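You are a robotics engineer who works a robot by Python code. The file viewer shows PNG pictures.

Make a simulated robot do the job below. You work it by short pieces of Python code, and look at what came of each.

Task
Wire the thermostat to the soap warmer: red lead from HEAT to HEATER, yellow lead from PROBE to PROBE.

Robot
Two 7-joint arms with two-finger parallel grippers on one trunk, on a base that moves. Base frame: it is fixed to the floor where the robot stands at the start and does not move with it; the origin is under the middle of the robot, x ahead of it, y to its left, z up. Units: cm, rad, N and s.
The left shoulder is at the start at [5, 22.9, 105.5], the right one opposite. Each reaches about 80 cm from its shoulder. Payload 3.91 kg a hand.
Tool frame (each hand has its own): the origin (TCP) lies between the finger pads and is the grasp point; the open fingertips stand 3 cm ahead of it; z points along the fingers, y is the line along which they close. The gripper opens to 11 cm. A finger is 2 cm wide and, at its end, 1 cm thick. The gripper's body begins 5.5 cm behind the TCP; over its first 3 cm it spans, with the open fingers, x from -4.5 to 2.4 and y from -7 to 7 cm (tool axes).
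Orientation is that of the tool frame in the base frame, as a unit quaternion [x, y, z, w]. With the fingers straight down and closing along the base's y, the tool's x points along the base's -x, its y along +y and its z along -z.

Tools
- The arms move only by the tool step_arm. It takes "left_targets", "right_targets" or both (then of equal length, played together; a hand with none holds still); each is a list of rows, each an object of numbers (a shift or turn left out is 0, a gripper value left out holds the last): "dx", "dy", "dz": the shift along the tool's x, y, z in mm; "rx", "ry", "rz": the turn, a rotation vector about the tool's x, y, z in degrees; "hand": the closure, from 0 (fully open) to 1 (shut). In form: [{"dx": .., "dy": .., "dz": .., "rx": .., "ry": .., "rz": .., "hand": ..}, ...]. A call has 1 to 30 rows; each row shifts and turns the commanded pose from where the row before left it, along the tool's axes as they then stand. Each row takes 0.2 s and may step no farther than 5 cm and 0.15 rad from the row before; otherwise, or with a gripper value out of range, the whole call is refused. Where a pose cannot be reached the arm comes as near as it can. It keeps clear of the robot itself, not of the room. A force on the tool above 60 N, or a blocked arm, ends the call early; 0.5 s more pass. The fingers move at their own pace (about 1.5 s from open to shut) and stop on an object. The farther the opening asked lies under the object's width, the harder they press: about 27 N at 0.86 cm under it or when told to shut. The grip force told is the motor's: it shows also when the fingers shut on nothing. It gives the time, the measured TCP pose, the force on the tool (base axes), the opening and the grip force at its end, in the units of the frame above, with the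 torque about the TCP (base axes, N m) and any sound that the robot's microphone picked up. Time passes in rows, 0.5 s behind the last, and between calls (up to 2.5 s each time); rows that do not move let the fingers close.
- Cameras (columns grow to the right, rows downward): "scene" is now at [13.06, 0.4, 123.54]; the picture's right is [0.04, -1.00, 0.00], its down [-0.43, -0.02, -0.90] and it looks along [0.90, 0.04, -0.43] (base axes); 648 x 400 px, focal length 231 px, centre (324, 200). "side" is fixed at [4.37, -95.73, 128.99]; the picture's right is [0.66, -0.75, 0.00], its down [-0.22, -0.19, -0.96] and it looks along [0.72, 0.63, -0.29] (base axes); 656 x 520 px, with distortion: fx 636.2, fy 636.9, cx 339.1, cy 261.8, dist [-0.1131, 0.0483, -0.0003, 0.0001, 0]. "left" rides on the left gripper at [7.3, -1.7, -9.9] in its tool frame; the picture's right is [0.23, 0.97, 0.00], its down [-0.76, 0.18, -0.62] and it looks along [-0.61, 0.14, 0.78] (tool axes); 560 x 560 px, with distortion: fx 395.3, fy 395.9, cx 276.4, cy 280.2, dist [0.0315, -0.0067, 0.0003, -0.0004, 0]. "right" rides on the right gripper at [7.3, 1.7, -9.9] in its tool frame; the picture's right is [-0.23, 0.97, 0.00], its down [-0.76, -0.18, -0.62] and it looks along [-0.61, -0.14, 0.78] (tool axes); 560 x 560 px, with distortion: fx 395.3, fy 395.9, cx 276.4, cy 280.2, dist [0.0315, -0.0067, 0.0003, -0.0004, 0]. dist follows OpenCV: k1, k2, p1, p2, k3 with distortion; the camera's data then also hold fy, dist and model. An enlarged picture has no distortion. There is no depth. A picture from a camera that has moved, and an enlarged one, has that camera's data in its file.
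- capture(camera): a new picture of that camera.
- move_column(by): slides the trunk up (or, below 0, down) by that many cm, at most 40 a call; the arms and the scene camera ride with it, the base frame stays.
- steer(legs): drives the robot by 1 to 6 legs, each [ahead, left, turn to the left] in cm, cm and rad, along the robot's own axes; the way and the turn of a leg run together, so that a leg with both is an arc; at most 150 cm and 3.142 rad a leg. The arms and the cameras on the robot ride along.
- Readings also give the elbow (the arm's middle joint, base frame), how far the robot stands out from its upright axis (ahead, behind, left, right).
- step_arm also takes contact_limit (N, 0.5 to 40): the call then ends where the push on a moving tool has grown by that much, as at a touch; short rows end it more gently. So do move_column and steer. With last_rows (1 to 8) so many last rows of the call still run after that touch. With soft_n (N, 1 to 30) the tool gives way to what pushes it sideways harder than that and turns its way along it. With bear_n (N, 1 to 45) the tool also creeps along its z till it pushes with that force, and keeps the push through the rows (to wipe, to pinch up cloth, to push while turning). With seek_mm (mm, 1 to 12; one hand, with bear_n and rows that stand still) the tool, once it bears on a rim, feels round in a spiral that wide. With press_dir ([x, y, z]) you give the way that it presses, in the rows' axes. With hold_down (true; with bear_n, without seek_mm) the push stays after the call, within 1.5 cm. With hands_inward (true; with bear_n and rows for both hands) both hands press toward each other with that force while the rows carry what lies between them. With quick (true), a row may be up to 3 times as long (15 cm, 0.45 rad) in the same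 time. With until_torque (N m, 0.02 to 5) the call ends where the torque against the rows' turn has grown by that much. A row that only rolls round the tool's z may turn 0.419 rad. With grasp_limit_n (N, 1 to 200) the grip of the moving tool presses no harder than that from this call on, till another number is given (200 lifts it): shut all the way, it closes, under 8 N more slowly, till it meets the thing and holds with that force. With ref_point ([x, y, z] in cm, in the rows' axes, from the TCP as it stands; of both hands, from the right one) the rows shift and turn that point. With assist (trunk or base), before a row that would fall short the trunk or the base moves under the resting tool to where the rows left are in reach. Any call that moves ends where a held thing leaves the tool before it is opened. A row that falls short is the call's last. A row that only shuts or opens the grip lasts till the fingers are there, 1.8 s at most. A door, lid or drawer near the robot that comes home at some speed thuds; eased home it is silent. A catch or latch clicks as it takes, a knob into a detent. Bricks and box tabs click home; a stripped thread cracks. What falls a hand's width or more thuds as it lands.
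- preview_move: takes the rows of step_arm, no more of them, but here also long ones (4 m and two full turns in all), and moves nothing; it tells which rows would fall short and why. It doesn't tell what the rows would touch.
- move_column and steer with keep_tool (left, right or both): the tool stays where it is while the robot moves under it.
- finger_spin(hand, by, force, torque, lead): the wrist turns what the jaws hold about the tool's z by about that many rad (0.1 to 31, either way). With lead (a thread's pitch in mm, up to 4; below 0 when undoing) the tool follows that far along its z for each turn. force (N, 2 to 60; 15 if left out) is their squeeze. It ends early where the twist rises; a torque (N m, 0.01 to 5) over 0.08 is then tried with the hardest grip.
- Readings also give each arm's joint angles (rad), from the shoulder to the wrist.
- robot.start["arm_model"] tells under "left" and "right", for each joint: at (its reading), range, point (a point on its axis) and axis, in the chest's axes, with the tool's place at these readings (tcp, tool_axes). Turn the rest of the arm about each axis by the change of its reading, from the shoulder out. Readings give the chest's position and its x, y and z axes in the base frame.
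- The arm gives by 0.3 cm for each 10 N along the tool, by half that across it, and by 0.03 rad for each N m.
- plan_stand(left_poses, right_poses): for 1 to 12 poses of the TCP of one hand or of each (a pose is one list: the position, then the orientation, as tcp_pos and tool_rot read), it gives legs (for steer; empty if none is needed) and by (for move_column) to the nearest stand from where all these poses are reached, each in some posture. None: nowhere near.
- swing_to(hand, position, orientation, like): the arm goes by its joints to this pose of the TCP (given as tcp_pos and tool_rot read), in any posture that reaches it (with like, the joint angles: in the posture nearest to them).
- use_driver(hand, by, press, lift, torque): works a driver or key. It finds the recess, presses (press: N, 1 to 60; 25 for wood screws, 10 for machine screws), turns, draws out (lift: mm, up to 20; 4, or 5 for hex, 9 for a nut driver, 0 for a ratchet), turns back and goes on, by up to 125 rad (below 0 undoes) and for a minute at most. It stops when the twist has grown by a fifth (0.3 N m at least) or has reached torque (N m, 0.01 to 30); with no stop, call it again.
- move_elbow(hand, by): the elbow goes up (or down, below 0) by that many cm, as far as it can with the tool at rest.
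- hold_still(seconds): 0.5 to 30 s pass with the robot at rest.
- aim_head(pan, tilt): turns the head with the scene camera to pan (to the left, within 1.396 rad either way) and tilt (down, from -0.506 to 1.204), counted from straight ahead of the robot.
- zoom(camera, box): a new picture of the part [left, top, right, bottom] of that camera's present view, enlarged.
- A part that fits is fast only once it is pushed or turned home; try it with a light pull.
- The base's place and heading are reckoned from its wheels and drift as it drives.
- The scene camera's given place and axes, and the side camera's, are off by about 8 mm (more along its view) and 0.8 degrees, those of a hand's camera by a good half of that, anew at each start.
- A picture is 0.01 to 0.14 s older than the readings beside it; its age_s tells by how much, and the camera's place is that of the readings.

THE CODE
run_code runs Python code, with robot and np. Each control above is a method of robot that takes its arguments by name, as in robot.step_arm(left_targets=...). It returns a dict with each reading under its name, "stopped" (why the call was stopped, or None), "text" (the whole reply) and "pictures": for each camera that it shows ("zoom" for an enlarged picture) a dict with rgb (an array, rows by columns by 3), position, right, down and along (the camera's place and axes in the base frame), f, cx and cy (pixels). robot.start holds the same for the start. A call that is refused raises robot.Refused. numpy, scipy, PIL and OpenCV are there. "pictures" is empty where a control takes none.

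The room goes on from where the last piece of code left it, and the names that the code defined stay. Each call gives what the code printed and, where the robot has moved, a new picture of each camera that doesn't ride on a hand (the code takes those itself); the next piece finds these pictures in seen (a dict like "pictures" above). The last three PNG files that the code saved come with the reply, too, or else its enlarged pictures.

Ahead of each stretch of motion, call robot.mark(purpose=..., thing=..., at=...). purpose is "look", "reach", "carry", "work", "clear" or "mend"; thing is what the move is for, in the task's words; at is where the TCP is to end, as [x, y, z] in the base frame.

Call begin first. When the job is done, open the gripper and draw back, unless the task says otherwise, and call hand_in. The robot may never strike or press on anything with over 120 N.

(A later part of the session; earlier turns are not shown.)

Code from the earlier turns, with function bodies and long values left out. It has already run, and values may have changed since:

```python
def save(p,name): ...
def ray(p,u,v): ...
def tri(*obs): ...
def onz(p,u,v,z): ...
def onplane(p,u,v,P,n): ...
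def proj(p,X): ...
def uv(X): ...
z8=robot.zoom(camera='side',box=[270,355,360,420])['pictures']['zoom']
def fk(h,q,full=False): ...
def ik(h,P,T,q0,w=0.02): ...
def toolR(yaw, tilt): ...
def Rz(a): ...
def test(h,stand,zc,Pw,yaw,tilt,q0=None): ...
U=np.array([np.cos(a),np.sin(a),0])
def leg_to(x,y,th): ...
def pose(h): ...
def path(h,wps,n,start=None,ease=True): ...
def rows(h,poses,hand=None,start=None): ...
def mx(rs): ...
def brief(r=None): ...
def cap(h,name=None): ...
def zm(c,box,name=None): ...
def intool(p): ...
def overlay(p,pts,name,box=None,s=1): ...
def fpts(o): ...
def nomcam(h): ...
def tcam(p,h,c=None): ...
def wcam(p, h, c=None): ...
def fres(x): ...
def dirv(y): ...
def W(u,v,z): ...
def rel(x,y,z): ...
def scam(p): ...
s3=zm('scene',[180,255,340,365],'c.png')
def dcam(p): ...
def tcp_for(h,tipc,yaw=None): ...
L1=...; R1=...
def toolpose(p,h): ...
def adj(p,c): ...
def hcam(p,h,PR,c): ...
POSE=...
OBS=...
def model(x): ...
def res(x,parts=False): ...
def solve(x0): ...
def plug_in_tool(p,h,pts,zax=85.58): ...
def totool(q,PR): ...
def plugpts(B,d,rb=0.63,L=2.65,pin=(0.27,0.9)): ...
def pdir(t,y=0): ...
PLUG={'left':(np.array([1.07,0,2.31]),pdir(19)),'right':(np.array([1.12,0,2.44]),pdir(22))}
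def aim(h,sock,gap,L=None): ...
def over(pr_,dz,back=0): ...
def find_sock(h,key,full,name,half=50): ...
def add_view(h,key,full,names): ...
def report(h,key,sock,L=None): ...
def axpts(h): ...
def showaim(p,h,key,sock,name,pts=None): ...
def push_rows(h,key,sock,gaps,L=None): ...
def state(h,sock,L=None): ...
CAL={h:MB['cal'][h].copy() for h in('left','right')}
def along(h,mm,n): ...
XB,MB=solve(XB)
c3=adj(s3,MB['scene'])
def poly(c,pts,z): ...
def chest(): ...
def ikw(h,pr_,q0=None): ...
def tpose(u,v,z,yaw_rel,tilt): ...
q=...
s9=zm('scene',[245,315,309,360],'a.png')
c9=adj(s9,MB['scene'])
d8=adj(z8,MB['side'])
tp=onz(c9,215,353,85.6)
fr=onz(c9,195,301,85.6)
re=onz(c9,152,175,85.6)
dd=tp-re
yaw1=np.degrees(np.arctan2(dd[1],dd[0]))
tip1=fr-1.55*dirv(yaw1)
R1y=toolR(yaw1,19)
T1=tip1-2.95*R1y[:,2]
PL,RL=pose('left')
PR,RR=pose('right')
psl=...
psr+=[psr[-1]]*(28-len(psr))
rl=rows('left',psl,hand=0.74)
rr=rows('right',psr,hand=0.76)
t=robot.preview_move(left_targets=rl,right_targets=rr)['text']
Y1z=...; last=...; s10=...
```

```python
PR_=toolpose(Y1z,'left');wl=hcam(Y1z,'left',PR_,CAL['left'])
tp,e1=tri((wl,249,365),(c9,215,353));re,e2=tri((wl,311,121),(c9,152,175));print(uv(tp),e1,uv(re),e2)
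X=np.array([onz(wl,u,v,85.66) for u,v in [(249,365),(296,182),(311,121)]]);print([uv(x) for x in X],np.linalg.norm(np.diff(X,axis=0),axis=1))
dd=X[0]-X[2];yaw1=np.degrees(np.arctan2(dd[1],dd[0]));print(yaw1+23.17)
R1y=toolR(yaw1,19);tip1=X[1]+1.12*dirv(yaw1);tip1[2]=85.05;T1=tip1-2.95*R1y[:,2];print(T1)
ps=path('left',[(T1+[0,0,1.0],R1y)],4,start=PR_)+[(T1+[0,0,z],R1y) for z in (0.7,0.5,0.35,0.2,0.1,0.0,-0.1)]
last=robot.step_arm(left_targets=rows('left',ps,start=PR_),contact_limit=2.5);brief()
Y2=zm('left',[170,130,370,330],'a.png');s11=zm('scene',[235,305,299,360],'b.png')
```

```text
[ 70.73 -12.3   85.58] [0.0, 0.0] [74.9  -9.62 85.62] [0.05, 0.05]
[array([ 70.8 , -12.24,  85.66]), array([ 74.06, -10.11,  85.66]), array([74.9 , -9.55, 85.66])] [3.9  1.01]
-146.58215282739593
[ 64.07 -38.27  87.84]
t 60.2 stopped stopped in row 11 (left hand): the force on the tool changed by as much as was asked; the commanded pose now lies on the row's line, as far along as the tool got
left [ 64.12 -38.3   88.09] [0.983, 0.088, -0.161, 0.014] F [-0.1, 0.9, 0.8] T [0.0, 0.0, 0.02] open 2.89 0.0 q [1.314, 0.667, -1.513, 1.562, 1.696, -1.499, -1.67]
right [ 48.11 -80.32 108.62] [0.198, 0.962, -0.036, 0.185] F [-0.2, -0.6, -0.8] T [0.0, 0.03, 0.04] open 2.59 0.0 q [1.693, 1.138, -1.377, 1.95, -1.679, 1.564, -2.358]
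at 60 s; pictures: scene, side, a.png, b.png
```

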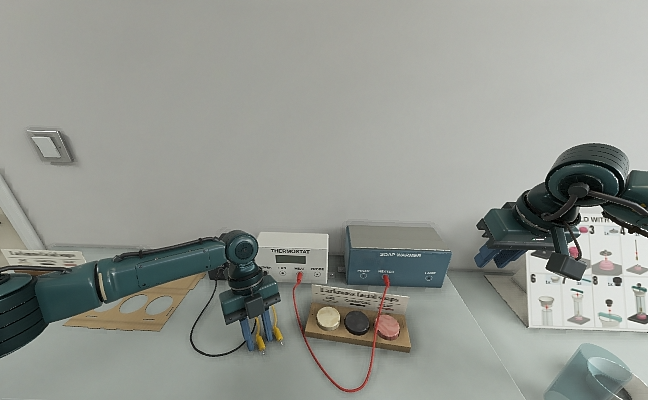

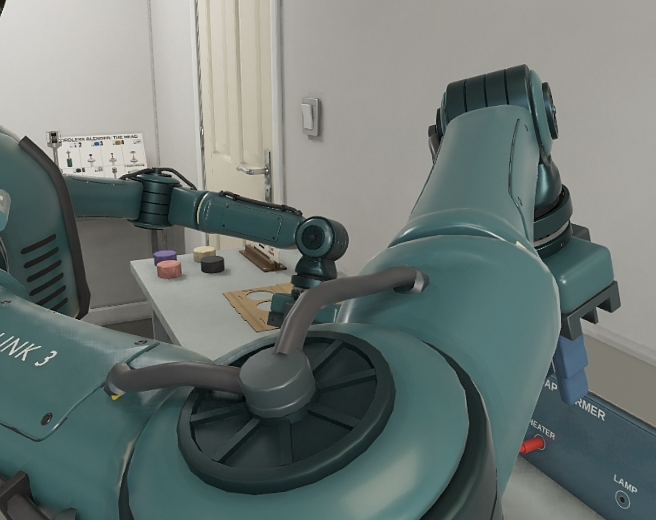

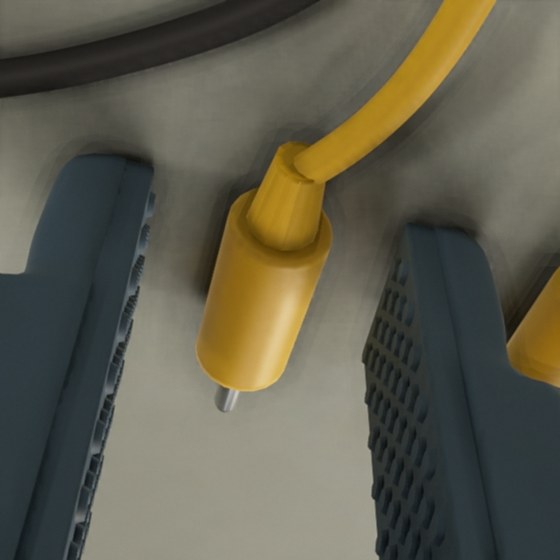

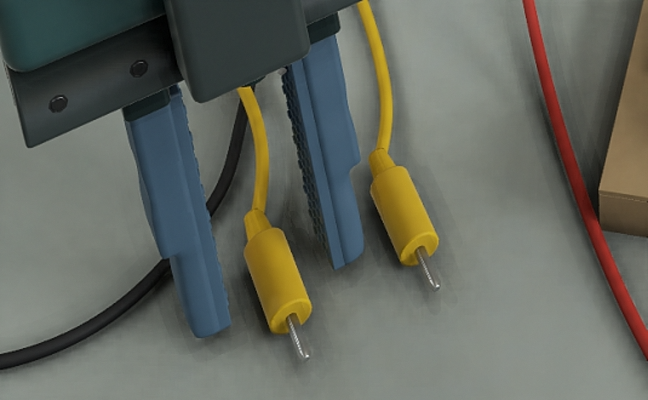

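```python
last=robot.step_arm(left_targets=[dict(hand=1.0)]);brief()
Y3=zm('left',[170,130,370,330],'a.png');s12=zm('scene',[235,305,299,360],'b.png')
PL,RL=pose('left');GY1=(PL,RL)
psl=[(PL+[0,0,z],RL) for z in (0.3,1.0,2.2)]
psl+=path('left',[(PL+[0,0,4.5],RL),tpose(77,-3,98,-125,19),tpose(82,10,106,-75,19)],14,start=psl[-1])
rl=rows('left',psl);print(mx(rl))
t=robot.preview_move(left_targets=rl)['text'];print(t)
if 'every row' in t and last['left_opening']>0.8:
    robot.mark(purpose='carry',thing='yellow lead, drawn out from under the black lead',at=[float(x) for x in psl[-1][0]])
    last=robot.step_arm(left_targets=rl);brief();print(last['text'][-60:])
    s13=zm('scene',[130,230,350,366],'c.png')
```

```text
t 61.0 stopped None
left [ 64.12 -38.29  88.09] [0.982, 0.086, -0.165, 0.016] F [0.0, 0.1, 0.9] T [-0.03, -0.01, -0.02] open 1.08 27.0 q [1.311, 0.67, -1.51, 1.564, 1.7, -1.494, -1.677]
right [ 48.11 -80.32 108.63] [0.198, 0.962, -0.036, 0.185] F [-0.7, 0.5, -0.5] T [-0.01, -0.02, 0.01] open 2.59 0.1 q [1.693, 1.138, -1.377, 1.95, -1.679, 1.564, -2.358]
(np.float64(33.1), np.float64(7.07))
every row is in reach
t 64.8 stopped None
left [ 79.35 -21.76 109.02] [0.742, 0.65, -0.124, 0.109] F [0.2, 0.2, 0.3] T [0.03, 0.0, 0.03] open 1.08 26.6 q [1.66, 1.04, -1.342, 1.337, 1.819, -1.684, -0.925]
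right [ 48.11 -80.31 108.63] [0.198, 0.962, -0.036, 0.185] F [0.3, 0.1, -0.4] T [0.01, 0.04, -0.02] open 2.59 0.1 q [1.695, 1.138, -1.377, 1.948, -1.677, 1.566, -2.358]
 -0.0001], [0.0, 0.0001, 1.0]]
head pan, tilt: [0.04, 0.447]
at 65 s; pictures: scene, side, a.png, b.png, c.png
```

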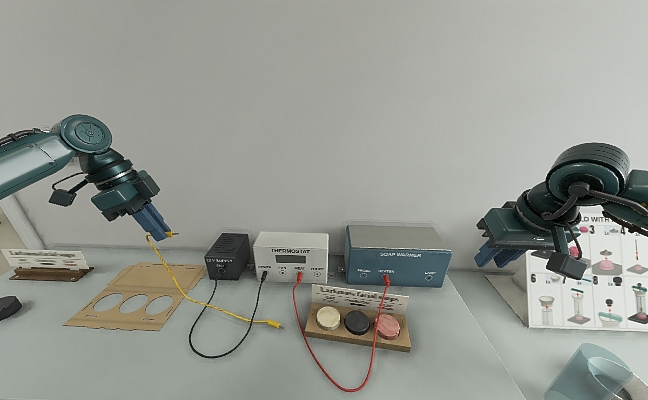

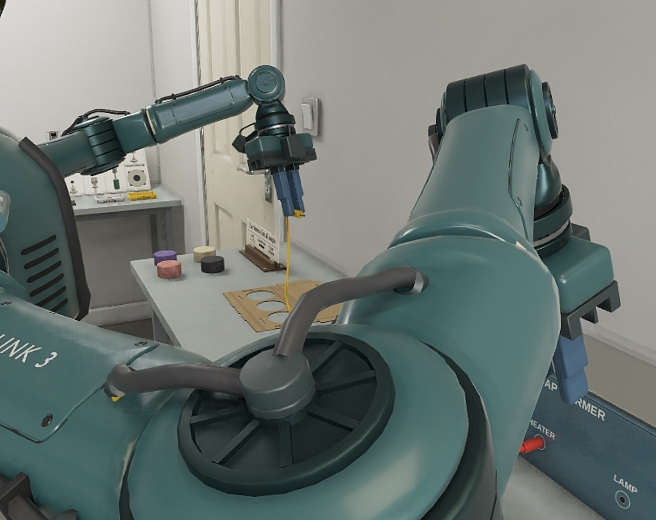

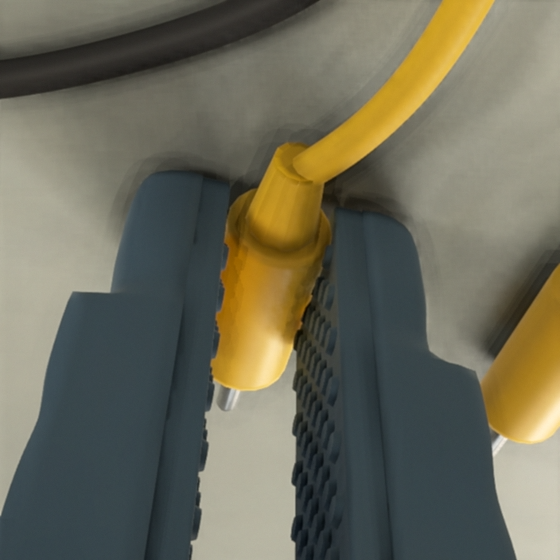

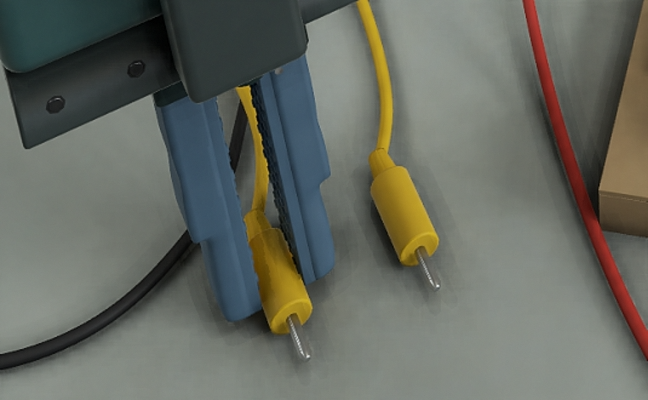

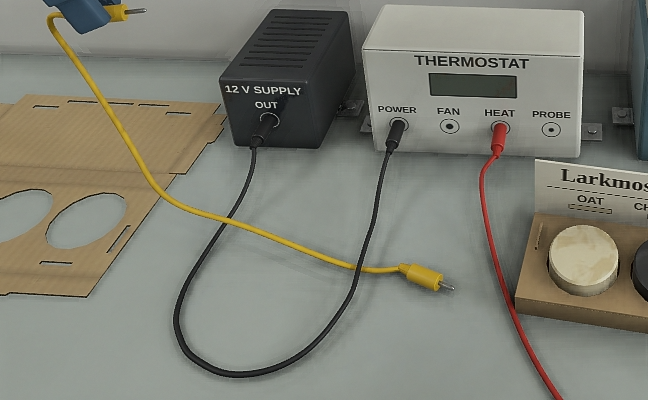

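```python
psl=path('left',[tpose(83,13,113,-55,19),tpose(83,16,118.5,-35,19)],12,ease=False)
rl=rows('left',psl);print(mx(rl))
t=robot.preview_move(left_targets=rl)['text'];print(t)
if 'every row' in t:
    last=robot.step_arm(left_targets=rl,contact_limit=3);brief();print(last['text'][-60:])
    s13=zm('scene',[130,230,350,366],'c.png')
```

```text
(np.float64(13.6), np.float64(3.28))
every row is in reach
t 70.8 stopped None
left [ 82.4  -17.04 121.16] [0.483, 0.86, -0.081, 0.143] F [0.0, 0.0, -0.8] T [0.02, -0.03, 0.01] open 1.08 26.4 q [1.93, 0.983, -1.333, 1.14, 1.672, -1.841, -0.372]
right [ 48.11 -80.31 108.63] [0.198, 0.962, -0.036, 0.185] F [-0.2, 0.7, -0.8] T [-0.03, -0.02, 0.02] open 2.59 0.1 q [1.695, 1.138, -1.377, 1.948, -1.677, 1.566, -2.358]
 -0.0001], [0.0, 0.0001, 1.0]]
head pan, tilt: [0.04, 0.447]
at 71 s; pictures: scene, side, c.png
```

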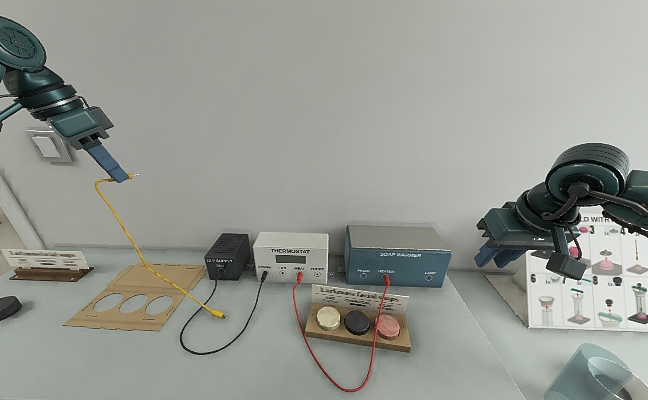

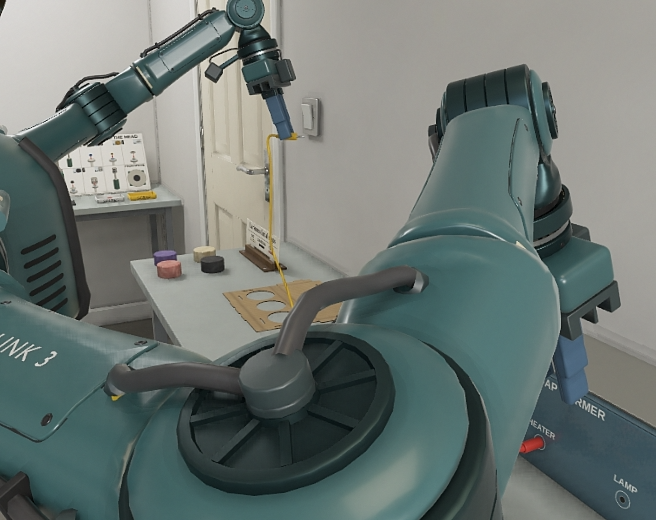

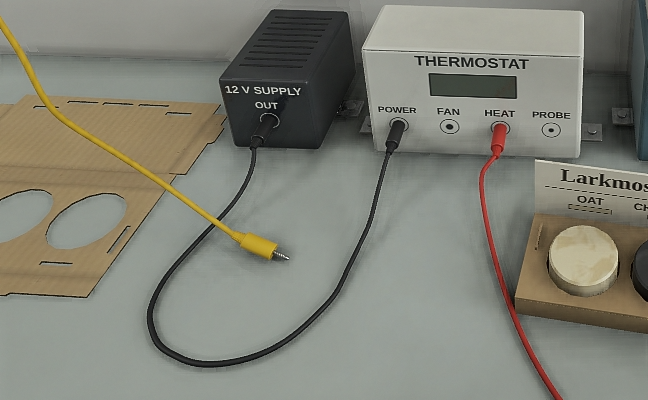

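```python
c10=adj(s10,MB['scene'])
print('sign TL',[uv(x) if i==0 else x for i,x in enumerate(tri((hcam(L1,'left',MB['pose']['L1'],CAL['left']),195,99),(c10,170,197)))])
print('sign TR',[uv(x) if i==0 else x for i,x in enumerate(tri((hcam(R1,'right',MB['pose']['R1'],CAL['right']),163,77),(c10,560,245)))])
print('in tool',plug_in_tool(Y3,'left',[(299,163),(280,229),(227,406)],85.6))
ct=totool(adj(s12,MB['scene']),toolpose(Y3,'left'));print('tip',tri((tcam(Y3,'left'),226,407),(ct,306,358)))
Y4=zm('left',[170,130,370,330],'a.png')
psl=path('left',[tpose(75,4,109,-15,19),tpose(77,-14,101,0,19),tpose(85.5,-22.1,96.5,0,19)],16)
rl=rows('left',psl);print(mx(rl))
t=robot.preview_move(left_targets=rl)['text'];print(t)
if 'every row' in t:
    robot.mark(purpose='carry',thing='yellow lead to thermostat PROBE',at=[float(x) for x in tpose(86.9,-22.1,88.5,0,19)[0]])
    last=robot.step_arm(left_targets=rl);brief();print(last['text'][-60:])
    L5=cap('left','b.png');s14=zm('scene',[160,240,360,366],'c.png')
```

```text
sign TL [array([ 82.85, -21.11,  92.96]), [0.02, 0.02]]
sign TR [array([ 79.84, -43.3 ,  93.31]), [0.0, 0.0]]
in tool [[ 1.86 -0.01  2.01]
 [ 0.85  0.    2.36]
 [-2.78  0.03  3.61]]
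tip (array([-2.82, -0.  ,  3.64]), [0.03, 0.03])
(np.float64(40.0), np.float64(4.14))
every row is in reach
t 74.8 stopped None
left [ 69.23 -53.47  99.2 ] [0.198, 0.966, -0.031, 0.162] F [-0.5, -0.6, -0.6] T [-0.02, 0.05, 0.02] open 1.07 27.2 q [1.6, 0.281, -1.578, 1.429, 1.29, -1.452, 1.185]
right [ 48.12 -80.31 108.63] [0.197, 0.962, -0.036, 0.185] F [-0.5, -0.2, 0.4] T [0.02, 0.03, -0.03] open 2.59 0.0 q [1.693, 1.138, -1.379, 1.95, -1.679, 1.564, -2.358]
 -0.0001], [0.0, 0.0001, 1.0]]
head pan, tilt: [0.04, 0.447]
at 75 s; pictures: scene, side, a.png, b.png, c.png
```

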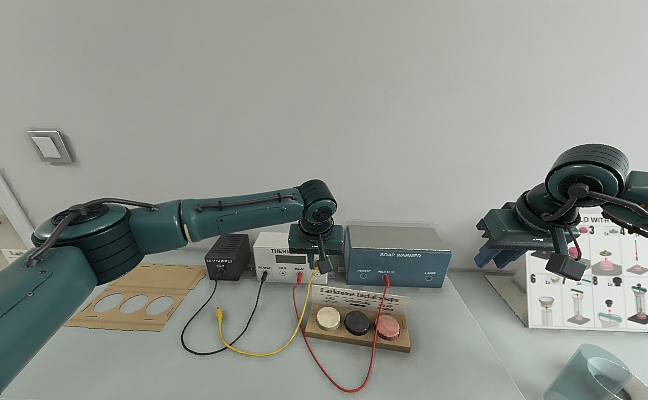

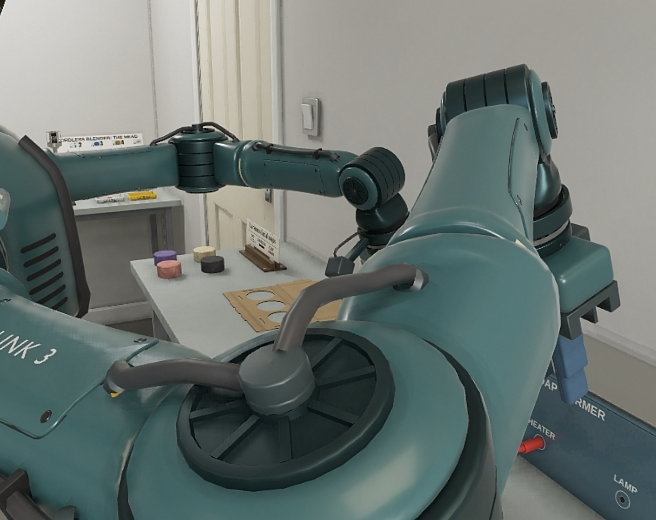

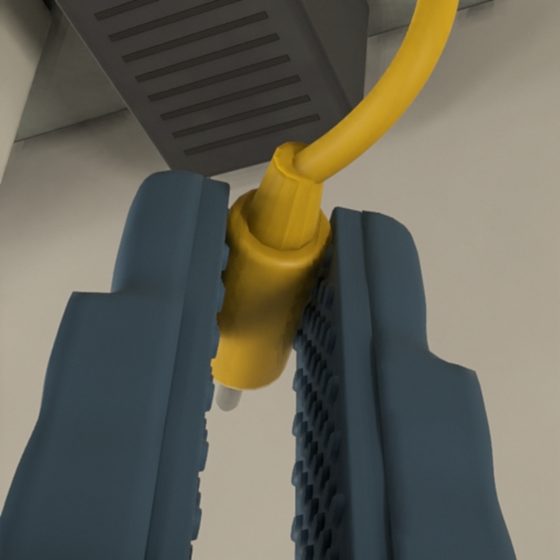

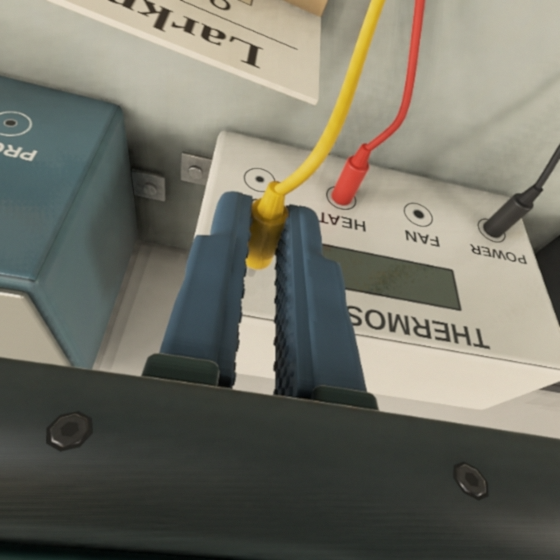

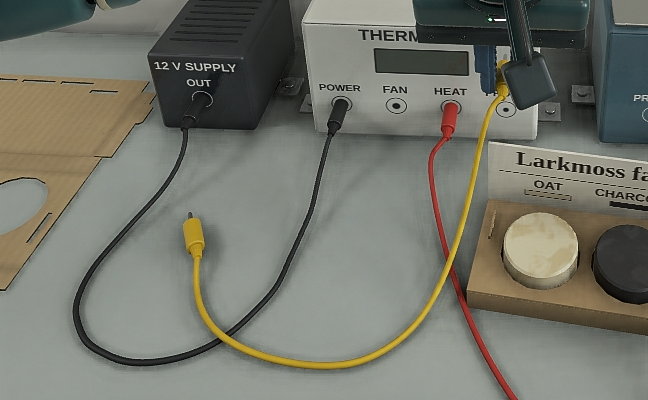

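```python
PLUG['left']=(np.array([0.85,0,2.36]),pdir(19));YL=3.88
ims=add_view('left','L5',L5,['FAN','WP','TP']) if False else None
POSE['L5']=toolpose(L5,'left')
for n,half in (('FAN',50),('TP',50)):
    o,im=find_sock('left','L5',L5,n,half);OBS.append(o)
XB,MB=solve(XB);CAL={h:MB['cal'][h].copy() for h in('left','right')}
print(res(XB,True)[0][-4:]);report('left','L5','TP',YL)
sl=MB['pose']['L5'];gl=aim('left','TP',0.7,YL)
rl=rows('left',path('left',[over(gl,4.5,0.3),gl],8,start=sl),start=sl);print(mx(rl))
last=robot.step_arm(left_targets=rl,contact_limit=4);brief()
L6=cap('left','a.png');Lz=zm('left',[205,225,305,325],'b.png')
```

```text
FAN pred [281.42 278.64] found 276.1 274.8 area 2109
TP pred [279.6  277.25] found 274.9 274.1 area 1236
HEAT [ 90.62 -17.34  88.85]
TP [ 90.61 -22.12  88.85]
HEATER [ 90.59 -40.93  88.81]
WP [ 90.6  -34.92  88.81]
yaw -23.17240098931816 -23.153236991821586 sig [0.08 0.04 0.11 0.17] [0.1  0.05 0.12 0.18]
cal [-0.356, 0.524, 0.966, 0.005, -0.0, -0.004, 0.237, 0.025, -0.207, -0.002, 0.001, 0.005, 0.954, 0.1, 2.983]
scene [-0.026, -0.444, -0.722, 0.007, 0.007, -0.021] side [0.295, -0.159, -0.398, 0.003, 0.012, -0.001] scr [ 2.35 -6.45  2.51  4.59] [4.78 6.37 3.63 6.16] [ 6.01 11.97]
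[ 0.09  0.07 -0.03 -0.02]
left socket - pin tip (u,v,z) [ 2.21 -0.01 -7.84] pin yaw -23.07 pitch -0.0
(np.float64(11.8), np.float64(0.11))
t 78.6 stopped None
left [ 70.48 -53.94  91.33] [0.197, 0.966, -0.036, 0.161] F [0.0, 0.0, -0.4] T [-0.03, -0.01, 0.0] open 1.07 26.3 q [1.484, 0.255, -1.651, 1.339, 1.206, -1.309, 1.169]
right [ 48.11 -80.32 108.63] [0.198, 0.962, -0.036, 0.185] F [0.3, 0.0, 0.1] T [0.01, 0.01, -0.03] open 2.59 0.0 q [1.696, 1.136, -1.375, 1.946, -1.676, 1.569, -2.36]
at 79 s; pictures: scene, side, a.png, b.png
```

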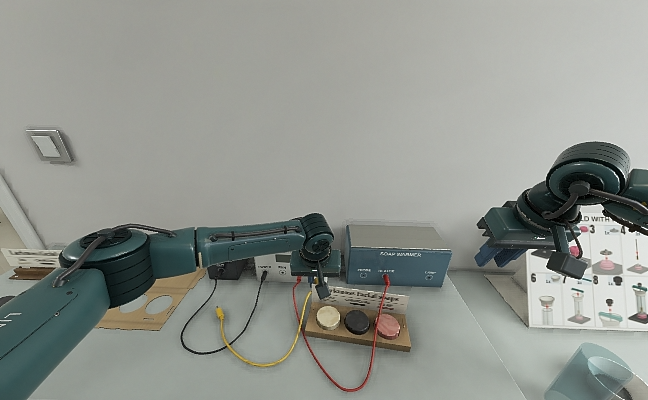

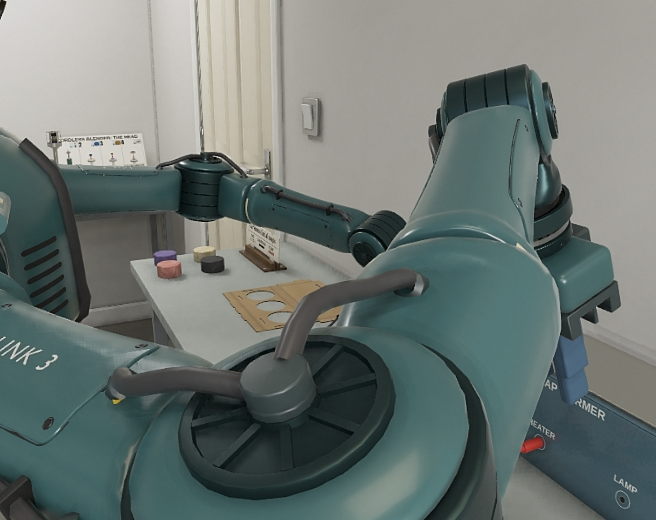

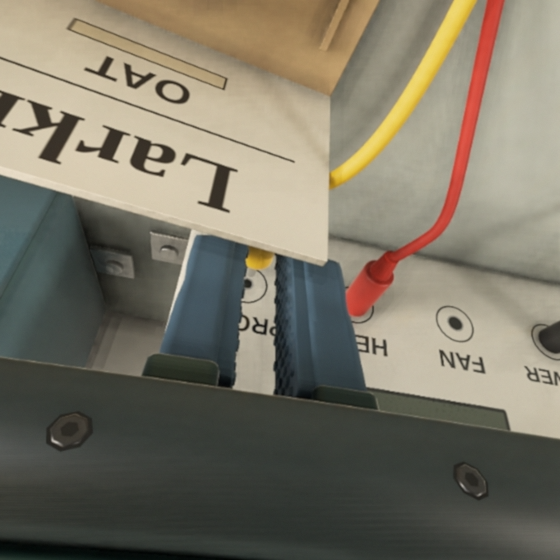

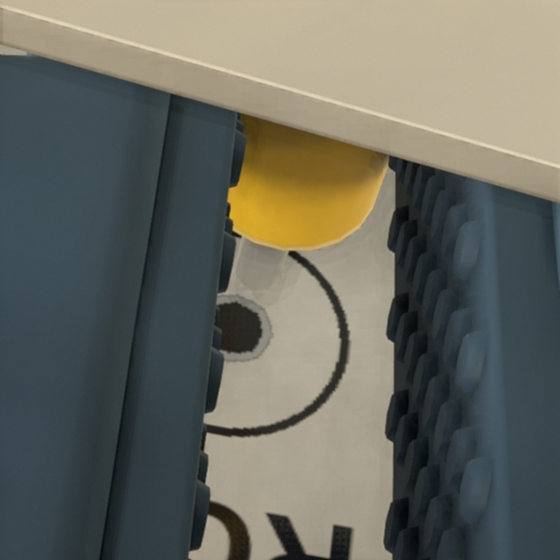

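```python
POSE['L6']=toolpose(L6,'left')
o,im=find_sock('left','L6',L6,'FAN');OBS.append(o)
OBS.append(('left','L6',Lz,'TP',234,328))
XB,MB=solve(XB);CAL={h:MB['cal'][h].copy() for h in('left','right')}
print(res(XB,True)[0][-4:]);report('left','L6','TP',YL)
B,d=PLUG['left'];showaim(Lz,'left','L6','TP','b.png',[B+s_*d for s_ in (3.3,3.6,3.88,4.2,4.55,4.9)])
s15=zm('scene',[280,262,344,312],'c.png')
```

```text
FAN pred [282.24 278.12] found 288.1 264.1 area 4274
HEAT [ 90.62 -17.34  88.83]
TP [ 90.61 -22.12  88.83]
HEATER [ 90.59 -40.93  88.8 ]
WP [ 90.6  -34.92  88.8 ]
yaw -23.1611090519401 -23.13788235181327 sig [0.08 0.04 0.11 0.16] [0.1  0.05 0.12 0.18]
cal [-0.357, 0.523, 0.965, 0.005, -0.0, -0.004, 0.235, 0.025, -0.209, -0.002, 0.002, 0.005, 0.954, 0.1, 2.983]
scene [-0.029, -0.453, -0.734, 0.007, 0.007, -0.021] side [0.291, -0.192, -0.423, 0.002, 0.012, -0.001] scr [ 2.34 -6.45  2.51  4.59] [4.78 6.37 3.64 6.16] [ 6.01 11.98]
[-0.01  0.18 -0.05 -0.07]
left socket - pin tip (u,v,z) [ 0.78 -0.03 -0.09] pin yaw -23.13 pitch 0.07
at 79 s; pictures: b.png, c.png
```

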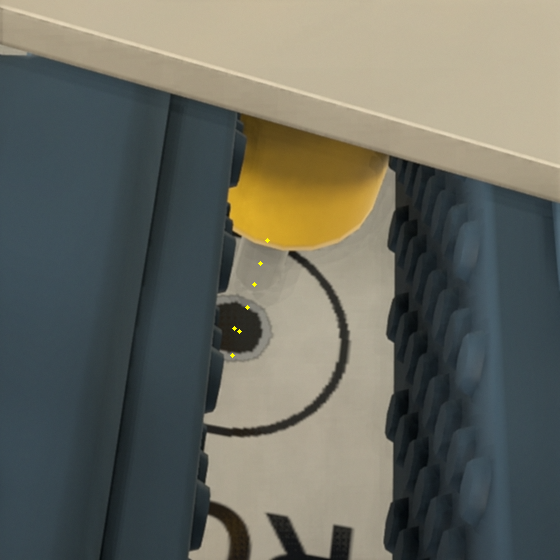

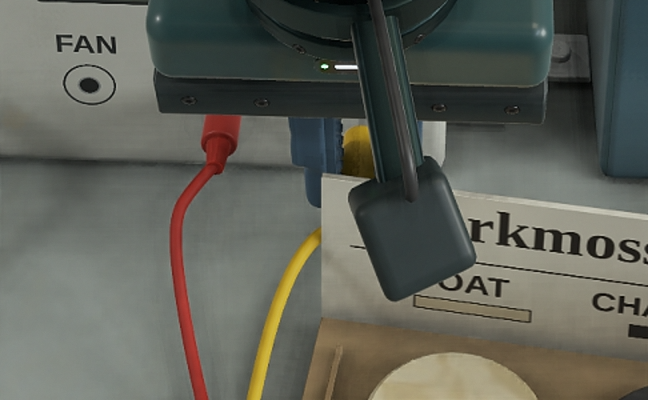

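```python
robot.mark(purpose='work',thing='yellow lead into thermostat PROBE',at=[float(x) for x in aim('left','TP',-1.45,YL)[0]])
rs=push_rows('left','L6','TP',[0.45,0.2,0.05,-0.1,-0.25,-0.45,-0.65,-0.8],YL)
last=robot.step_arm(left_targets=rs,contact_limit=7);print(last['stopped'],last['text'][-40:]);state('left','TP',YL)
if last['stopped'] is None:
    last=robot.step_arm(left_targets=along('left',1.5,5)+along('left',1.0,3),contact_limit=20);print(last['stopped'],last['text'][-40:]);state('left','TP',YL)
Lz=zm('left',[170,170,370,370],'a.png')
```

```text
None 002, 1.0]]
head pan, tilt: [0.04, 0.447]
left socket - tip [-0.77 -0.06 -0.06] F uvz [-3.4  1.6  1.3]
None ead pan, tilt: [0.04, 0.447]
heard: snap
left socket - tip [-1.54 -0.01 -0.1 ] F uvz [-10.61   0.93   2.7 ]
at 83 s; pictures: scene, side, a.png
```

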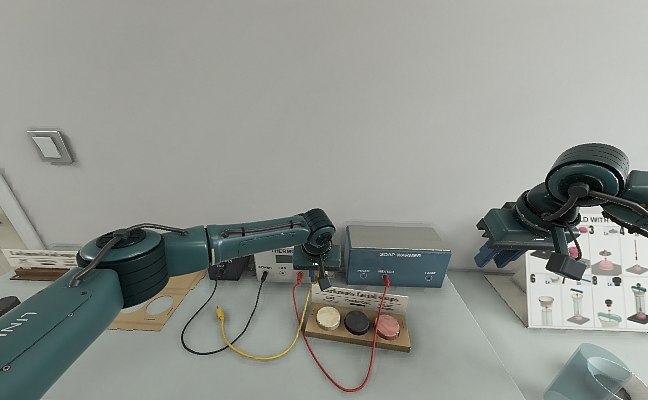

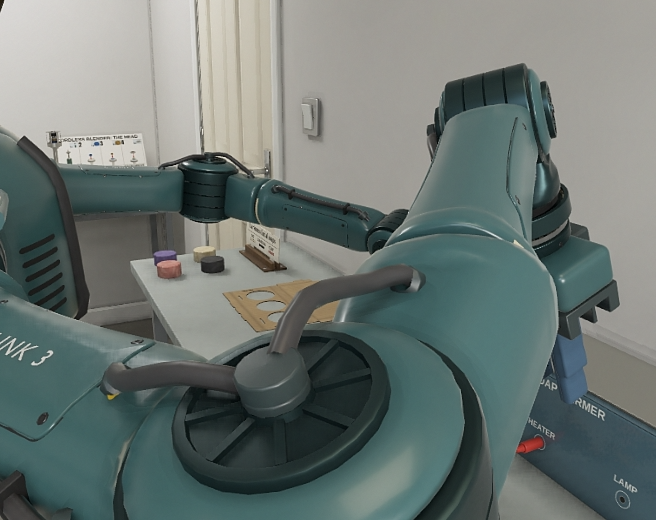

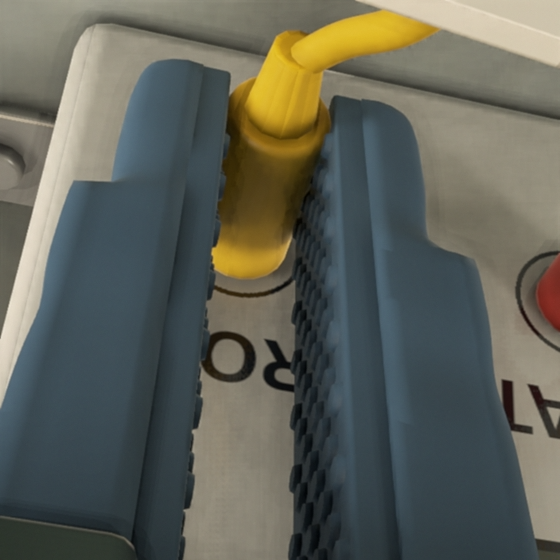

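```python
last=robot.step_arm(left_targets=along('left',-1.8,3)+[{},{}]);state('left','TP',YL);print(last['text'][-40:])
s16=zm('scene',[190,295,260,345],'a.png')
```

```text
left socket - tip [-1.54 -0.01 -0.1 ] F uvz [3.02 0.3  2.  ]
0.0, 1.0]]
head pan, tilt: [0.04, 0.447]
at 84 s; pictures: scene, side, a.png
```

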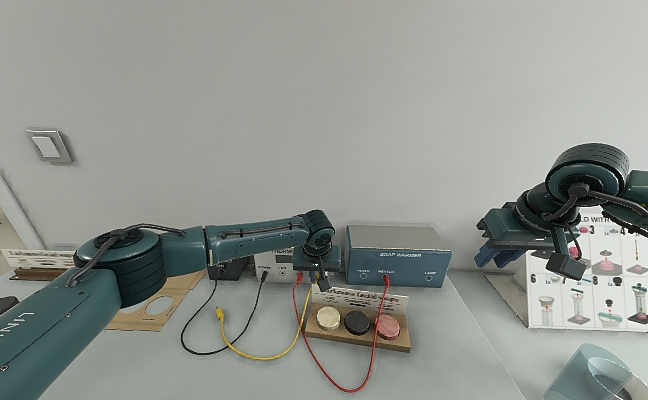

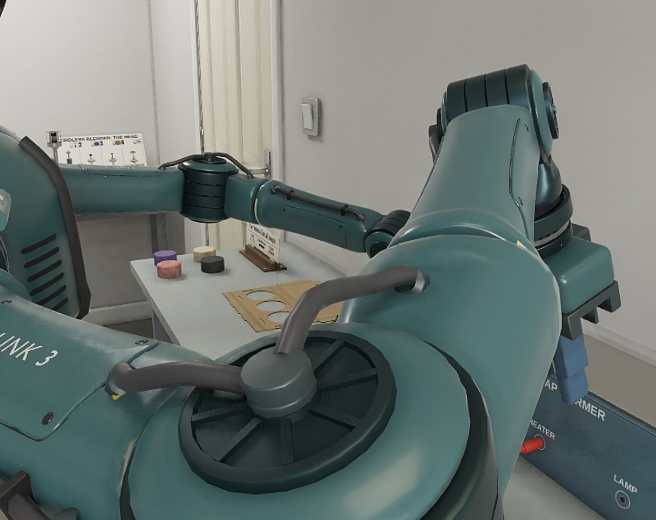

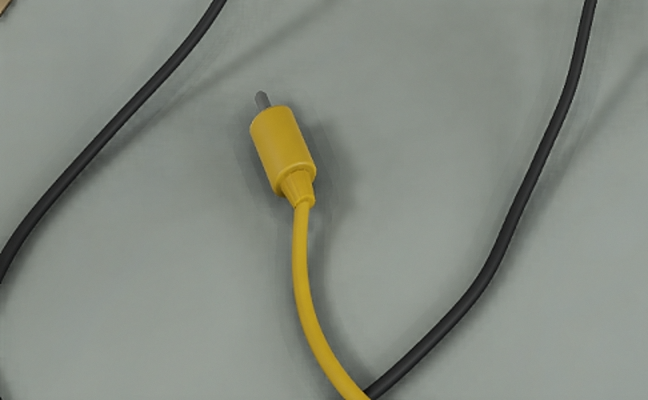

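```python
c16=adj(s16,MB['scene'])
X=np.array([onz(c16,u,v,85.6) for u,v in [(260,93),(295,179),(305,202)]]);print([uv(x) for x in X],np.linalg.norm(np.diff(X,axis=0),axis=1))
dd=X[0]-X[2];yaw2=np.degrees(np.arctan2(dd[1],dd[0]));print(yaw2+23.17)
R2y=toolR(yaw2,19);tip2=X[1]+1.12*dirv(yaw2);tip2[2]=85.25;T2=tip2-2.95*R2y[:,2]
PL,RL=pose('left')
psl=[(PL,RL)]*2+path('left',[(PL+[0,0,4]-0.3*U,RL),tpose(86.5,-18,98,5,19),tpose(82,-7,97,(yaw2+23.17)*0.7,19),(T2+[0,0,4.5],R2y)],16)
rl=rows('left',psl,hand=0.77);print(mx(rl))
for r_ in rl[8:]: r_['hand']=0.74
t=robot.preview_move(left_targets=rl)['text'];print(t)
if 'every row' in t:
    robot.mark(purpose='clear',thing='yellow lead, first plug',at=[float(x) for x in PL])
    last=robot.step_arm(left_targets=[dict(hand=0.77)]);print(last['left_opening'])
    robot.mark(purpose='reach',thing='yellow lead, second plug',at=[float(x) for x in T2])
    last=robot.step_arm(left_targets=rl[2:]);brief();print(last['text'][-60:])
    Y5=zm('left',[170,50,390,270],'b.png');s17=zm('scene',[240,235,400,335],'c.png')
```

```text
[array([81.77,  2.4 , 85.6 ]), array([78.83,  0.06, 85.6 ]), array([78.09, -0.55, 85.6 ])] [3.76 0.96]
38.918264488412326
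(np.float64(27.2), np.float64(4.81))
every row is in reach
2.5
t 88.0 stopped None
left [ 72.75 -30.51  92.52] [-0.135, 0.978, 0.022, 0.159] F [0.2, 0.0, -0.7] T [0.01, 0.04, -0.02] open 2.89 0.1 q [1.511, 0.862, -1.67, 1.838, 1.173, -1.482, 1.712]
right [ 48.24 -80.33 108.65] [0.198, 0.962, -0.036, 0.185] F [0.1, 0.0, 0.3] T [0.02, 0.03, -0.03] open 2.59 0.0 q [1.695, 1.138, -1.377, 1.948, -1.677, 1.566, -2.358]
0.9121, 0.0], [0.0, 0.0, 1.0]]
head pan, tilt: [0.04, 0.447]
at 88 s; pictures: scene, side, b.png, c.png
```

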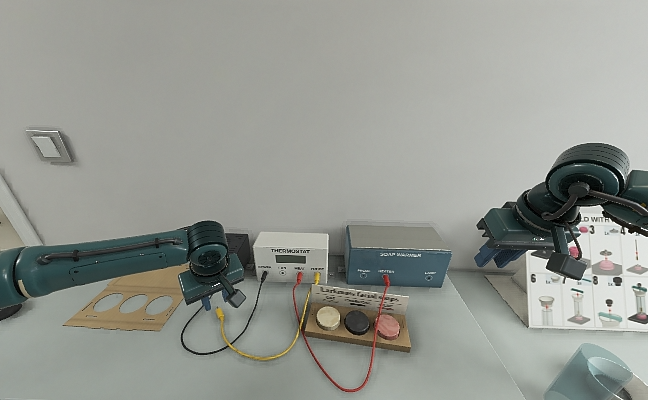

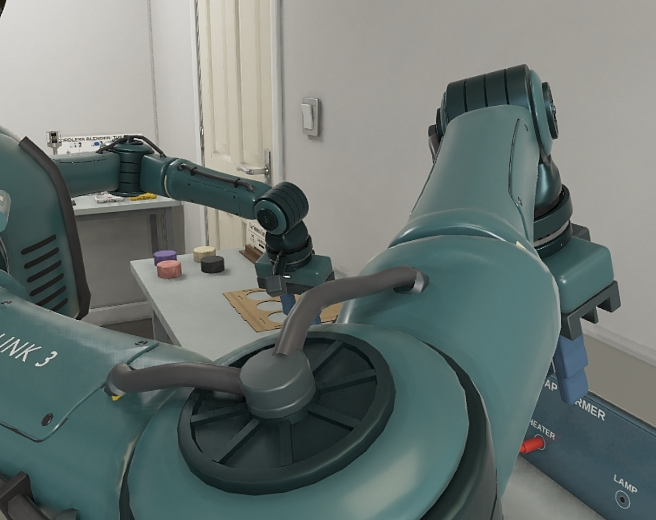

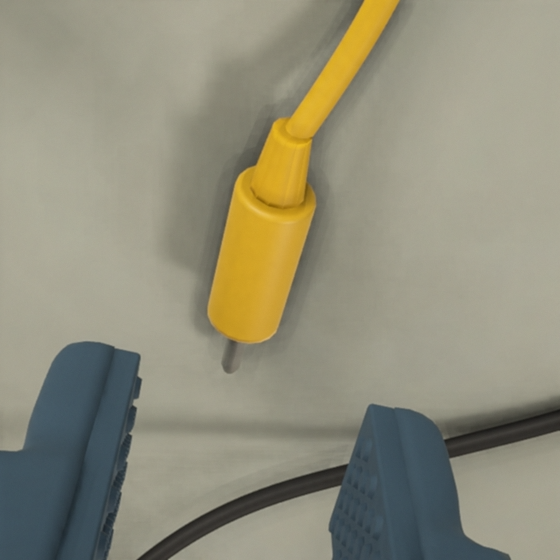

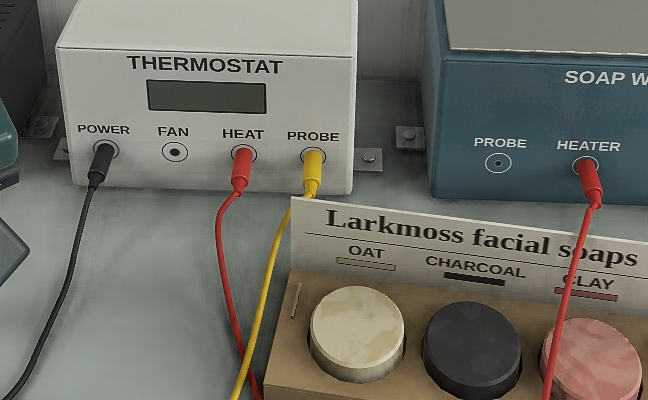

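```python
PR_=toolpose(Y5,'left');wl=hcam(Y5,'left',PR_,CAL['left'])
X=np.array([onz(wl,u,v,85.62) for u,v in [(229,371),(277,192),(292,130)]]);print([uv(x) for x in X],np.linalg.norm(np.diff(X,axis=0),axis=1))
dd=X[0]-X[2];yaw2=np.degrees(np.arctan2(dd[1],dd[0]));print(yaw2+23.17)
R2y=toolR(yaw2,19);tip2=X[1]+1.18*dirv(yaw2);tip2[2]=85.05;T2=tip2-2.95*R2y[:,2];print(T2)
ps=path('left',[(T2+[0,0,1.0],R2y)],4,start=PR_)+[(T2+[0,0,z],R2y) for z in (0.7,0.5,0.35,0.2,0.1,0.0,-0.1)]
last=robot.step_arm(left_targets=rows('left',ps,start=PR_),contact_limit=2.5);brief()
Y6=zm('left',[170,130,370,330],'a.png')
```

```text
[array([81.86,  2.57, 85.62]), array([78.86,  0.17, 85.62]), array([78.06, -0.49, 85.62])] [3.84 1.03]
38.9670040180787
[ 72.87 -30.59  87.84]
t 90.9 stopped stopped in row 9 (left hand): the force on the tool changed by as much as was asked; the commanded pose now lies on the row's line, as far along as the tool got
left [ 72.78 -30.59  88.22] [-0.135, 0.977, 0.023, 0.166] F [0.1, 0.5, 1.0] T [-0.02, 0.01, 0.03] open 2.89 0.2 q [1.442, 0.84, -1.721, 1.801, 1.091, -1.401, 1.747]
right [ 48.23 -80.33 108.65] [0.198, 0.962, -0.036, 0.185] F [0.9, -0.3, 0.9] T [-0.01, 0.0, 0.01] open 2.59 0.1 q [1.693, 1.138, -1.379, 1.95, -1.679, 1.564, -2.358]
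at 91 s; pictures: scene, side, a.png
```

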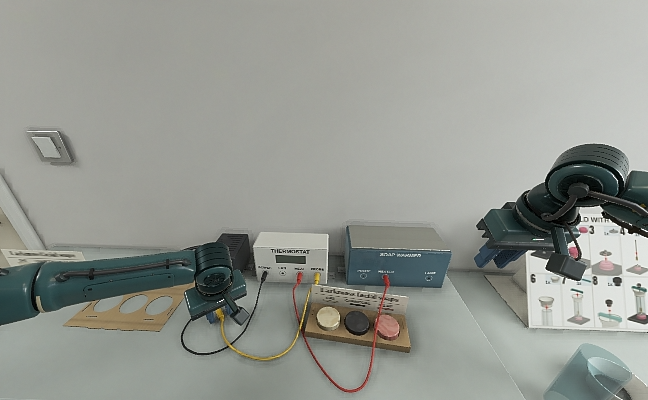

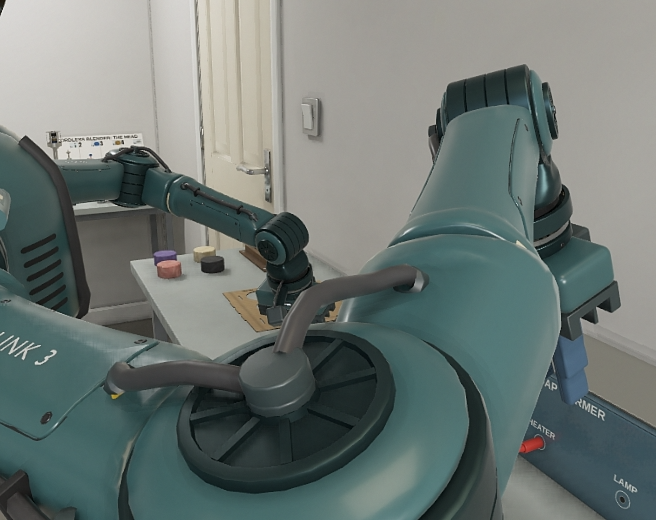

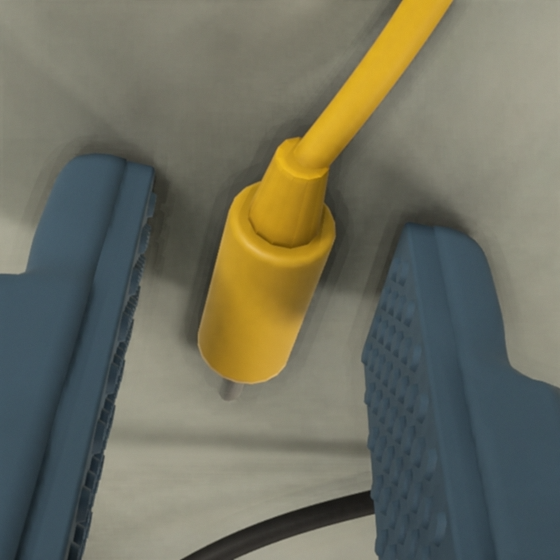

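```python
last=robot.step_arm(left_targets=[dict(hand=1.0)]);brief()
Y7=zm('left',[170,130,370,330],'a.png');print(toolpose(Y7,'left')[0])
PL,RL=pose('left')
psl=[(PL+[0,0,z],RL) for z in (0.3,1.0,2.2)]
psl+=path('left',[(PL+[0,0,5],RL),tpose(81,-10,99,22,19),tpose(83.5,-25,101,5,19),tpose(85.5,-34.9,97,0,19)],17,start=psl[-1])
rl=rows('left',psl);print(mx(rl))
t=robot.preview_move(left_targets=rl)['text'];print(t)
if 'every row' in t and last['left_opening']>0.8:
    robot.mark(purpose='carry',thing='yellow lead to warmer PROBE',at=[float(x) for x in tpose(86.9,-34.9,88.5,0,19)[0]])
    last=robot.step_arm(left_targets=rl);brief();print(last['text'][-60:])
    L7=cap('left','b.png');s18=zm('scene',[240,235,440,365],'c.png')
```

```text
t 91.7 stopped None
left [ 72.77 -30.6   88.22] [-0.135, 0.977, 0.023, 0.166] F [0.0, 0.6, 0.6] T [0.02, -0.01, 0.01] open 1.08 27.6 q [1.442, 0.84, -1.721, 1.801, 1.089, -1.401, 1.747]
right [ 48.24 -80.32 108.66] [0.198, 0.962, -0.036, 0.185] F [-0.7, 0.1, 0.2] T [-0.02, -0.03, -0.04] open 2.59 0.0 q [1.693, 1.138, -1.379, 1.95, -1.679, 1.564, -2.358]
[ 72.78 -30.67  88.18]
(np.float64(32.6), np.float64(3.56))
every row is in reach
t 96.2 stopped None
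left [ 64.12 -65.24  99.73] [0.198, 0.966, -0.035, 0.164] F [-0.9, 0.5, -0.5] T [-0.03, 0.01, 0.02] open 1.09 27.3 q [1.63, -0.134, -1.599, 1.011, 1.33, -1.438, 1.18]
right [ 48.25 -80.32 108.71] [0.197, 0.962, -0.036, 0.185] F [-0.9, -0.3, 0.8] T [0.01, 0.0, 0.02] open 2.59 0.1 q [1.698, 1.136, -1.372, 1.944, -1.674, 1.573, -2.36]
 -0.0001], [0.0, 0.0001, 1.0]]
head pan, tilt: [0.04, 0.447]
at 96 s; pictures: scene, side, a.png, b.png, c.png
```

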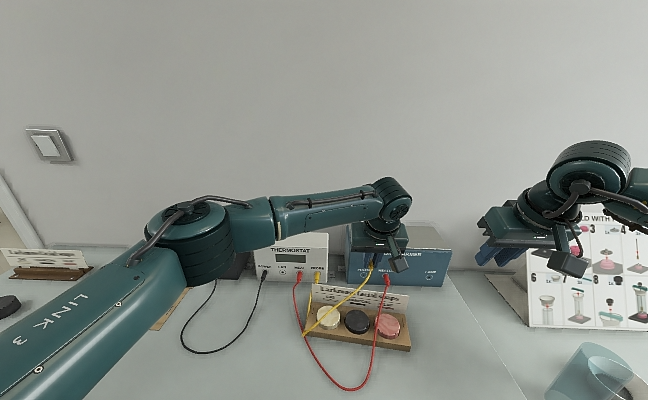

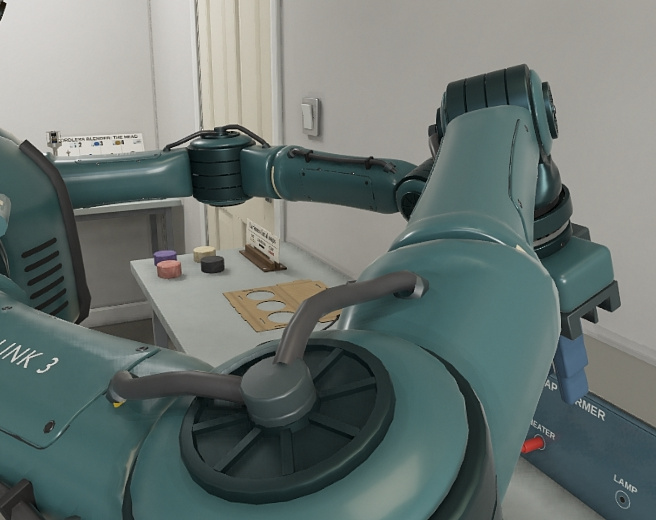

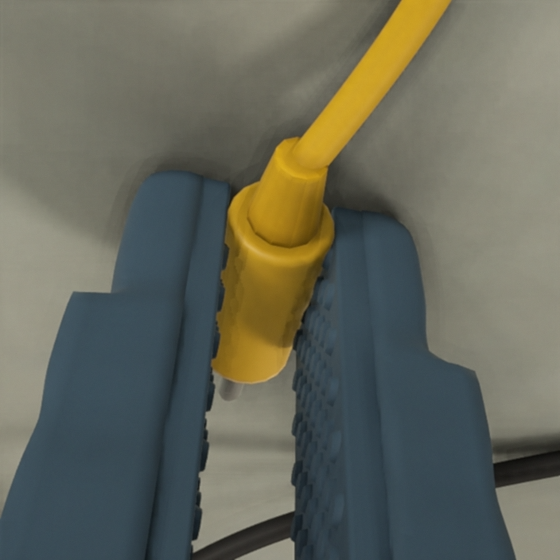

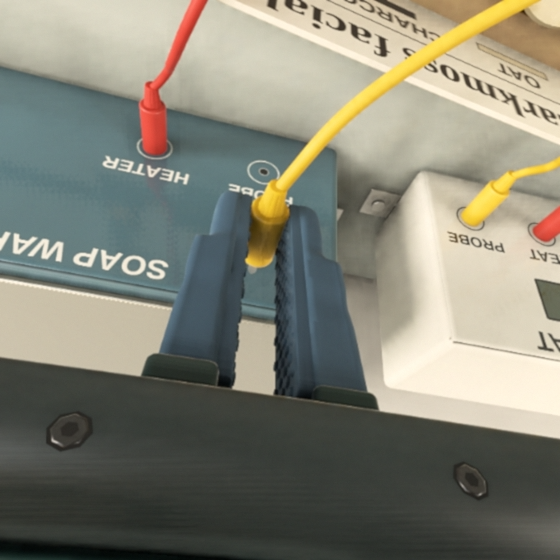

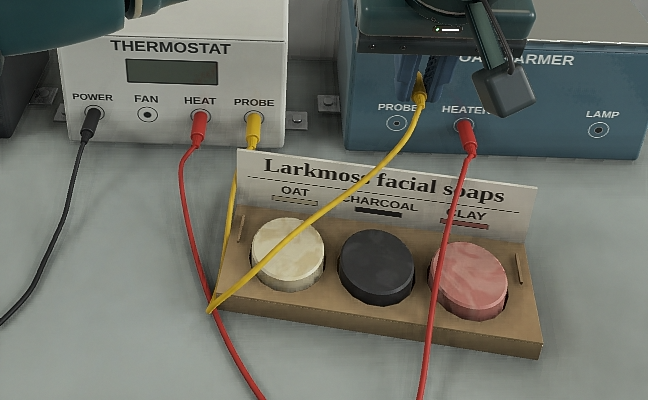

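```python
s19=zm('scene',[285,305,349,350],'a.png');s20=zm('scene',[340,240,404,285],'b.png');Y8=zm('left',[170,130,370,330],'c.png')
for z in (85.6,85.66,85.72): print(z,plug_in_tool(Y7,'left',[(303,157),(281,222),(229,397)],z).ravel())
POSE['L7']=toolpose(L7,'left')
o,im=find_sock('left','L7',L7,'WP');OBS.append(o)
```

```text
85.6 [ 1.91  0.02  2.07  0.91  0.    2.41 -2.65  0.03  3.66]
85.66 [ 1.94  0.01  1.99  0.95 -0.01  2.34 -2.58  0.02  3.57]
85.72 [ 1.98  0.01  1.92  1.   -0.01  2.26 -2.52  0.01  3.48]
WP pred [278.9  279.38] found 282.1 276.5 area 947
at 96 s; pictures: a.png, b.png, c.png
```

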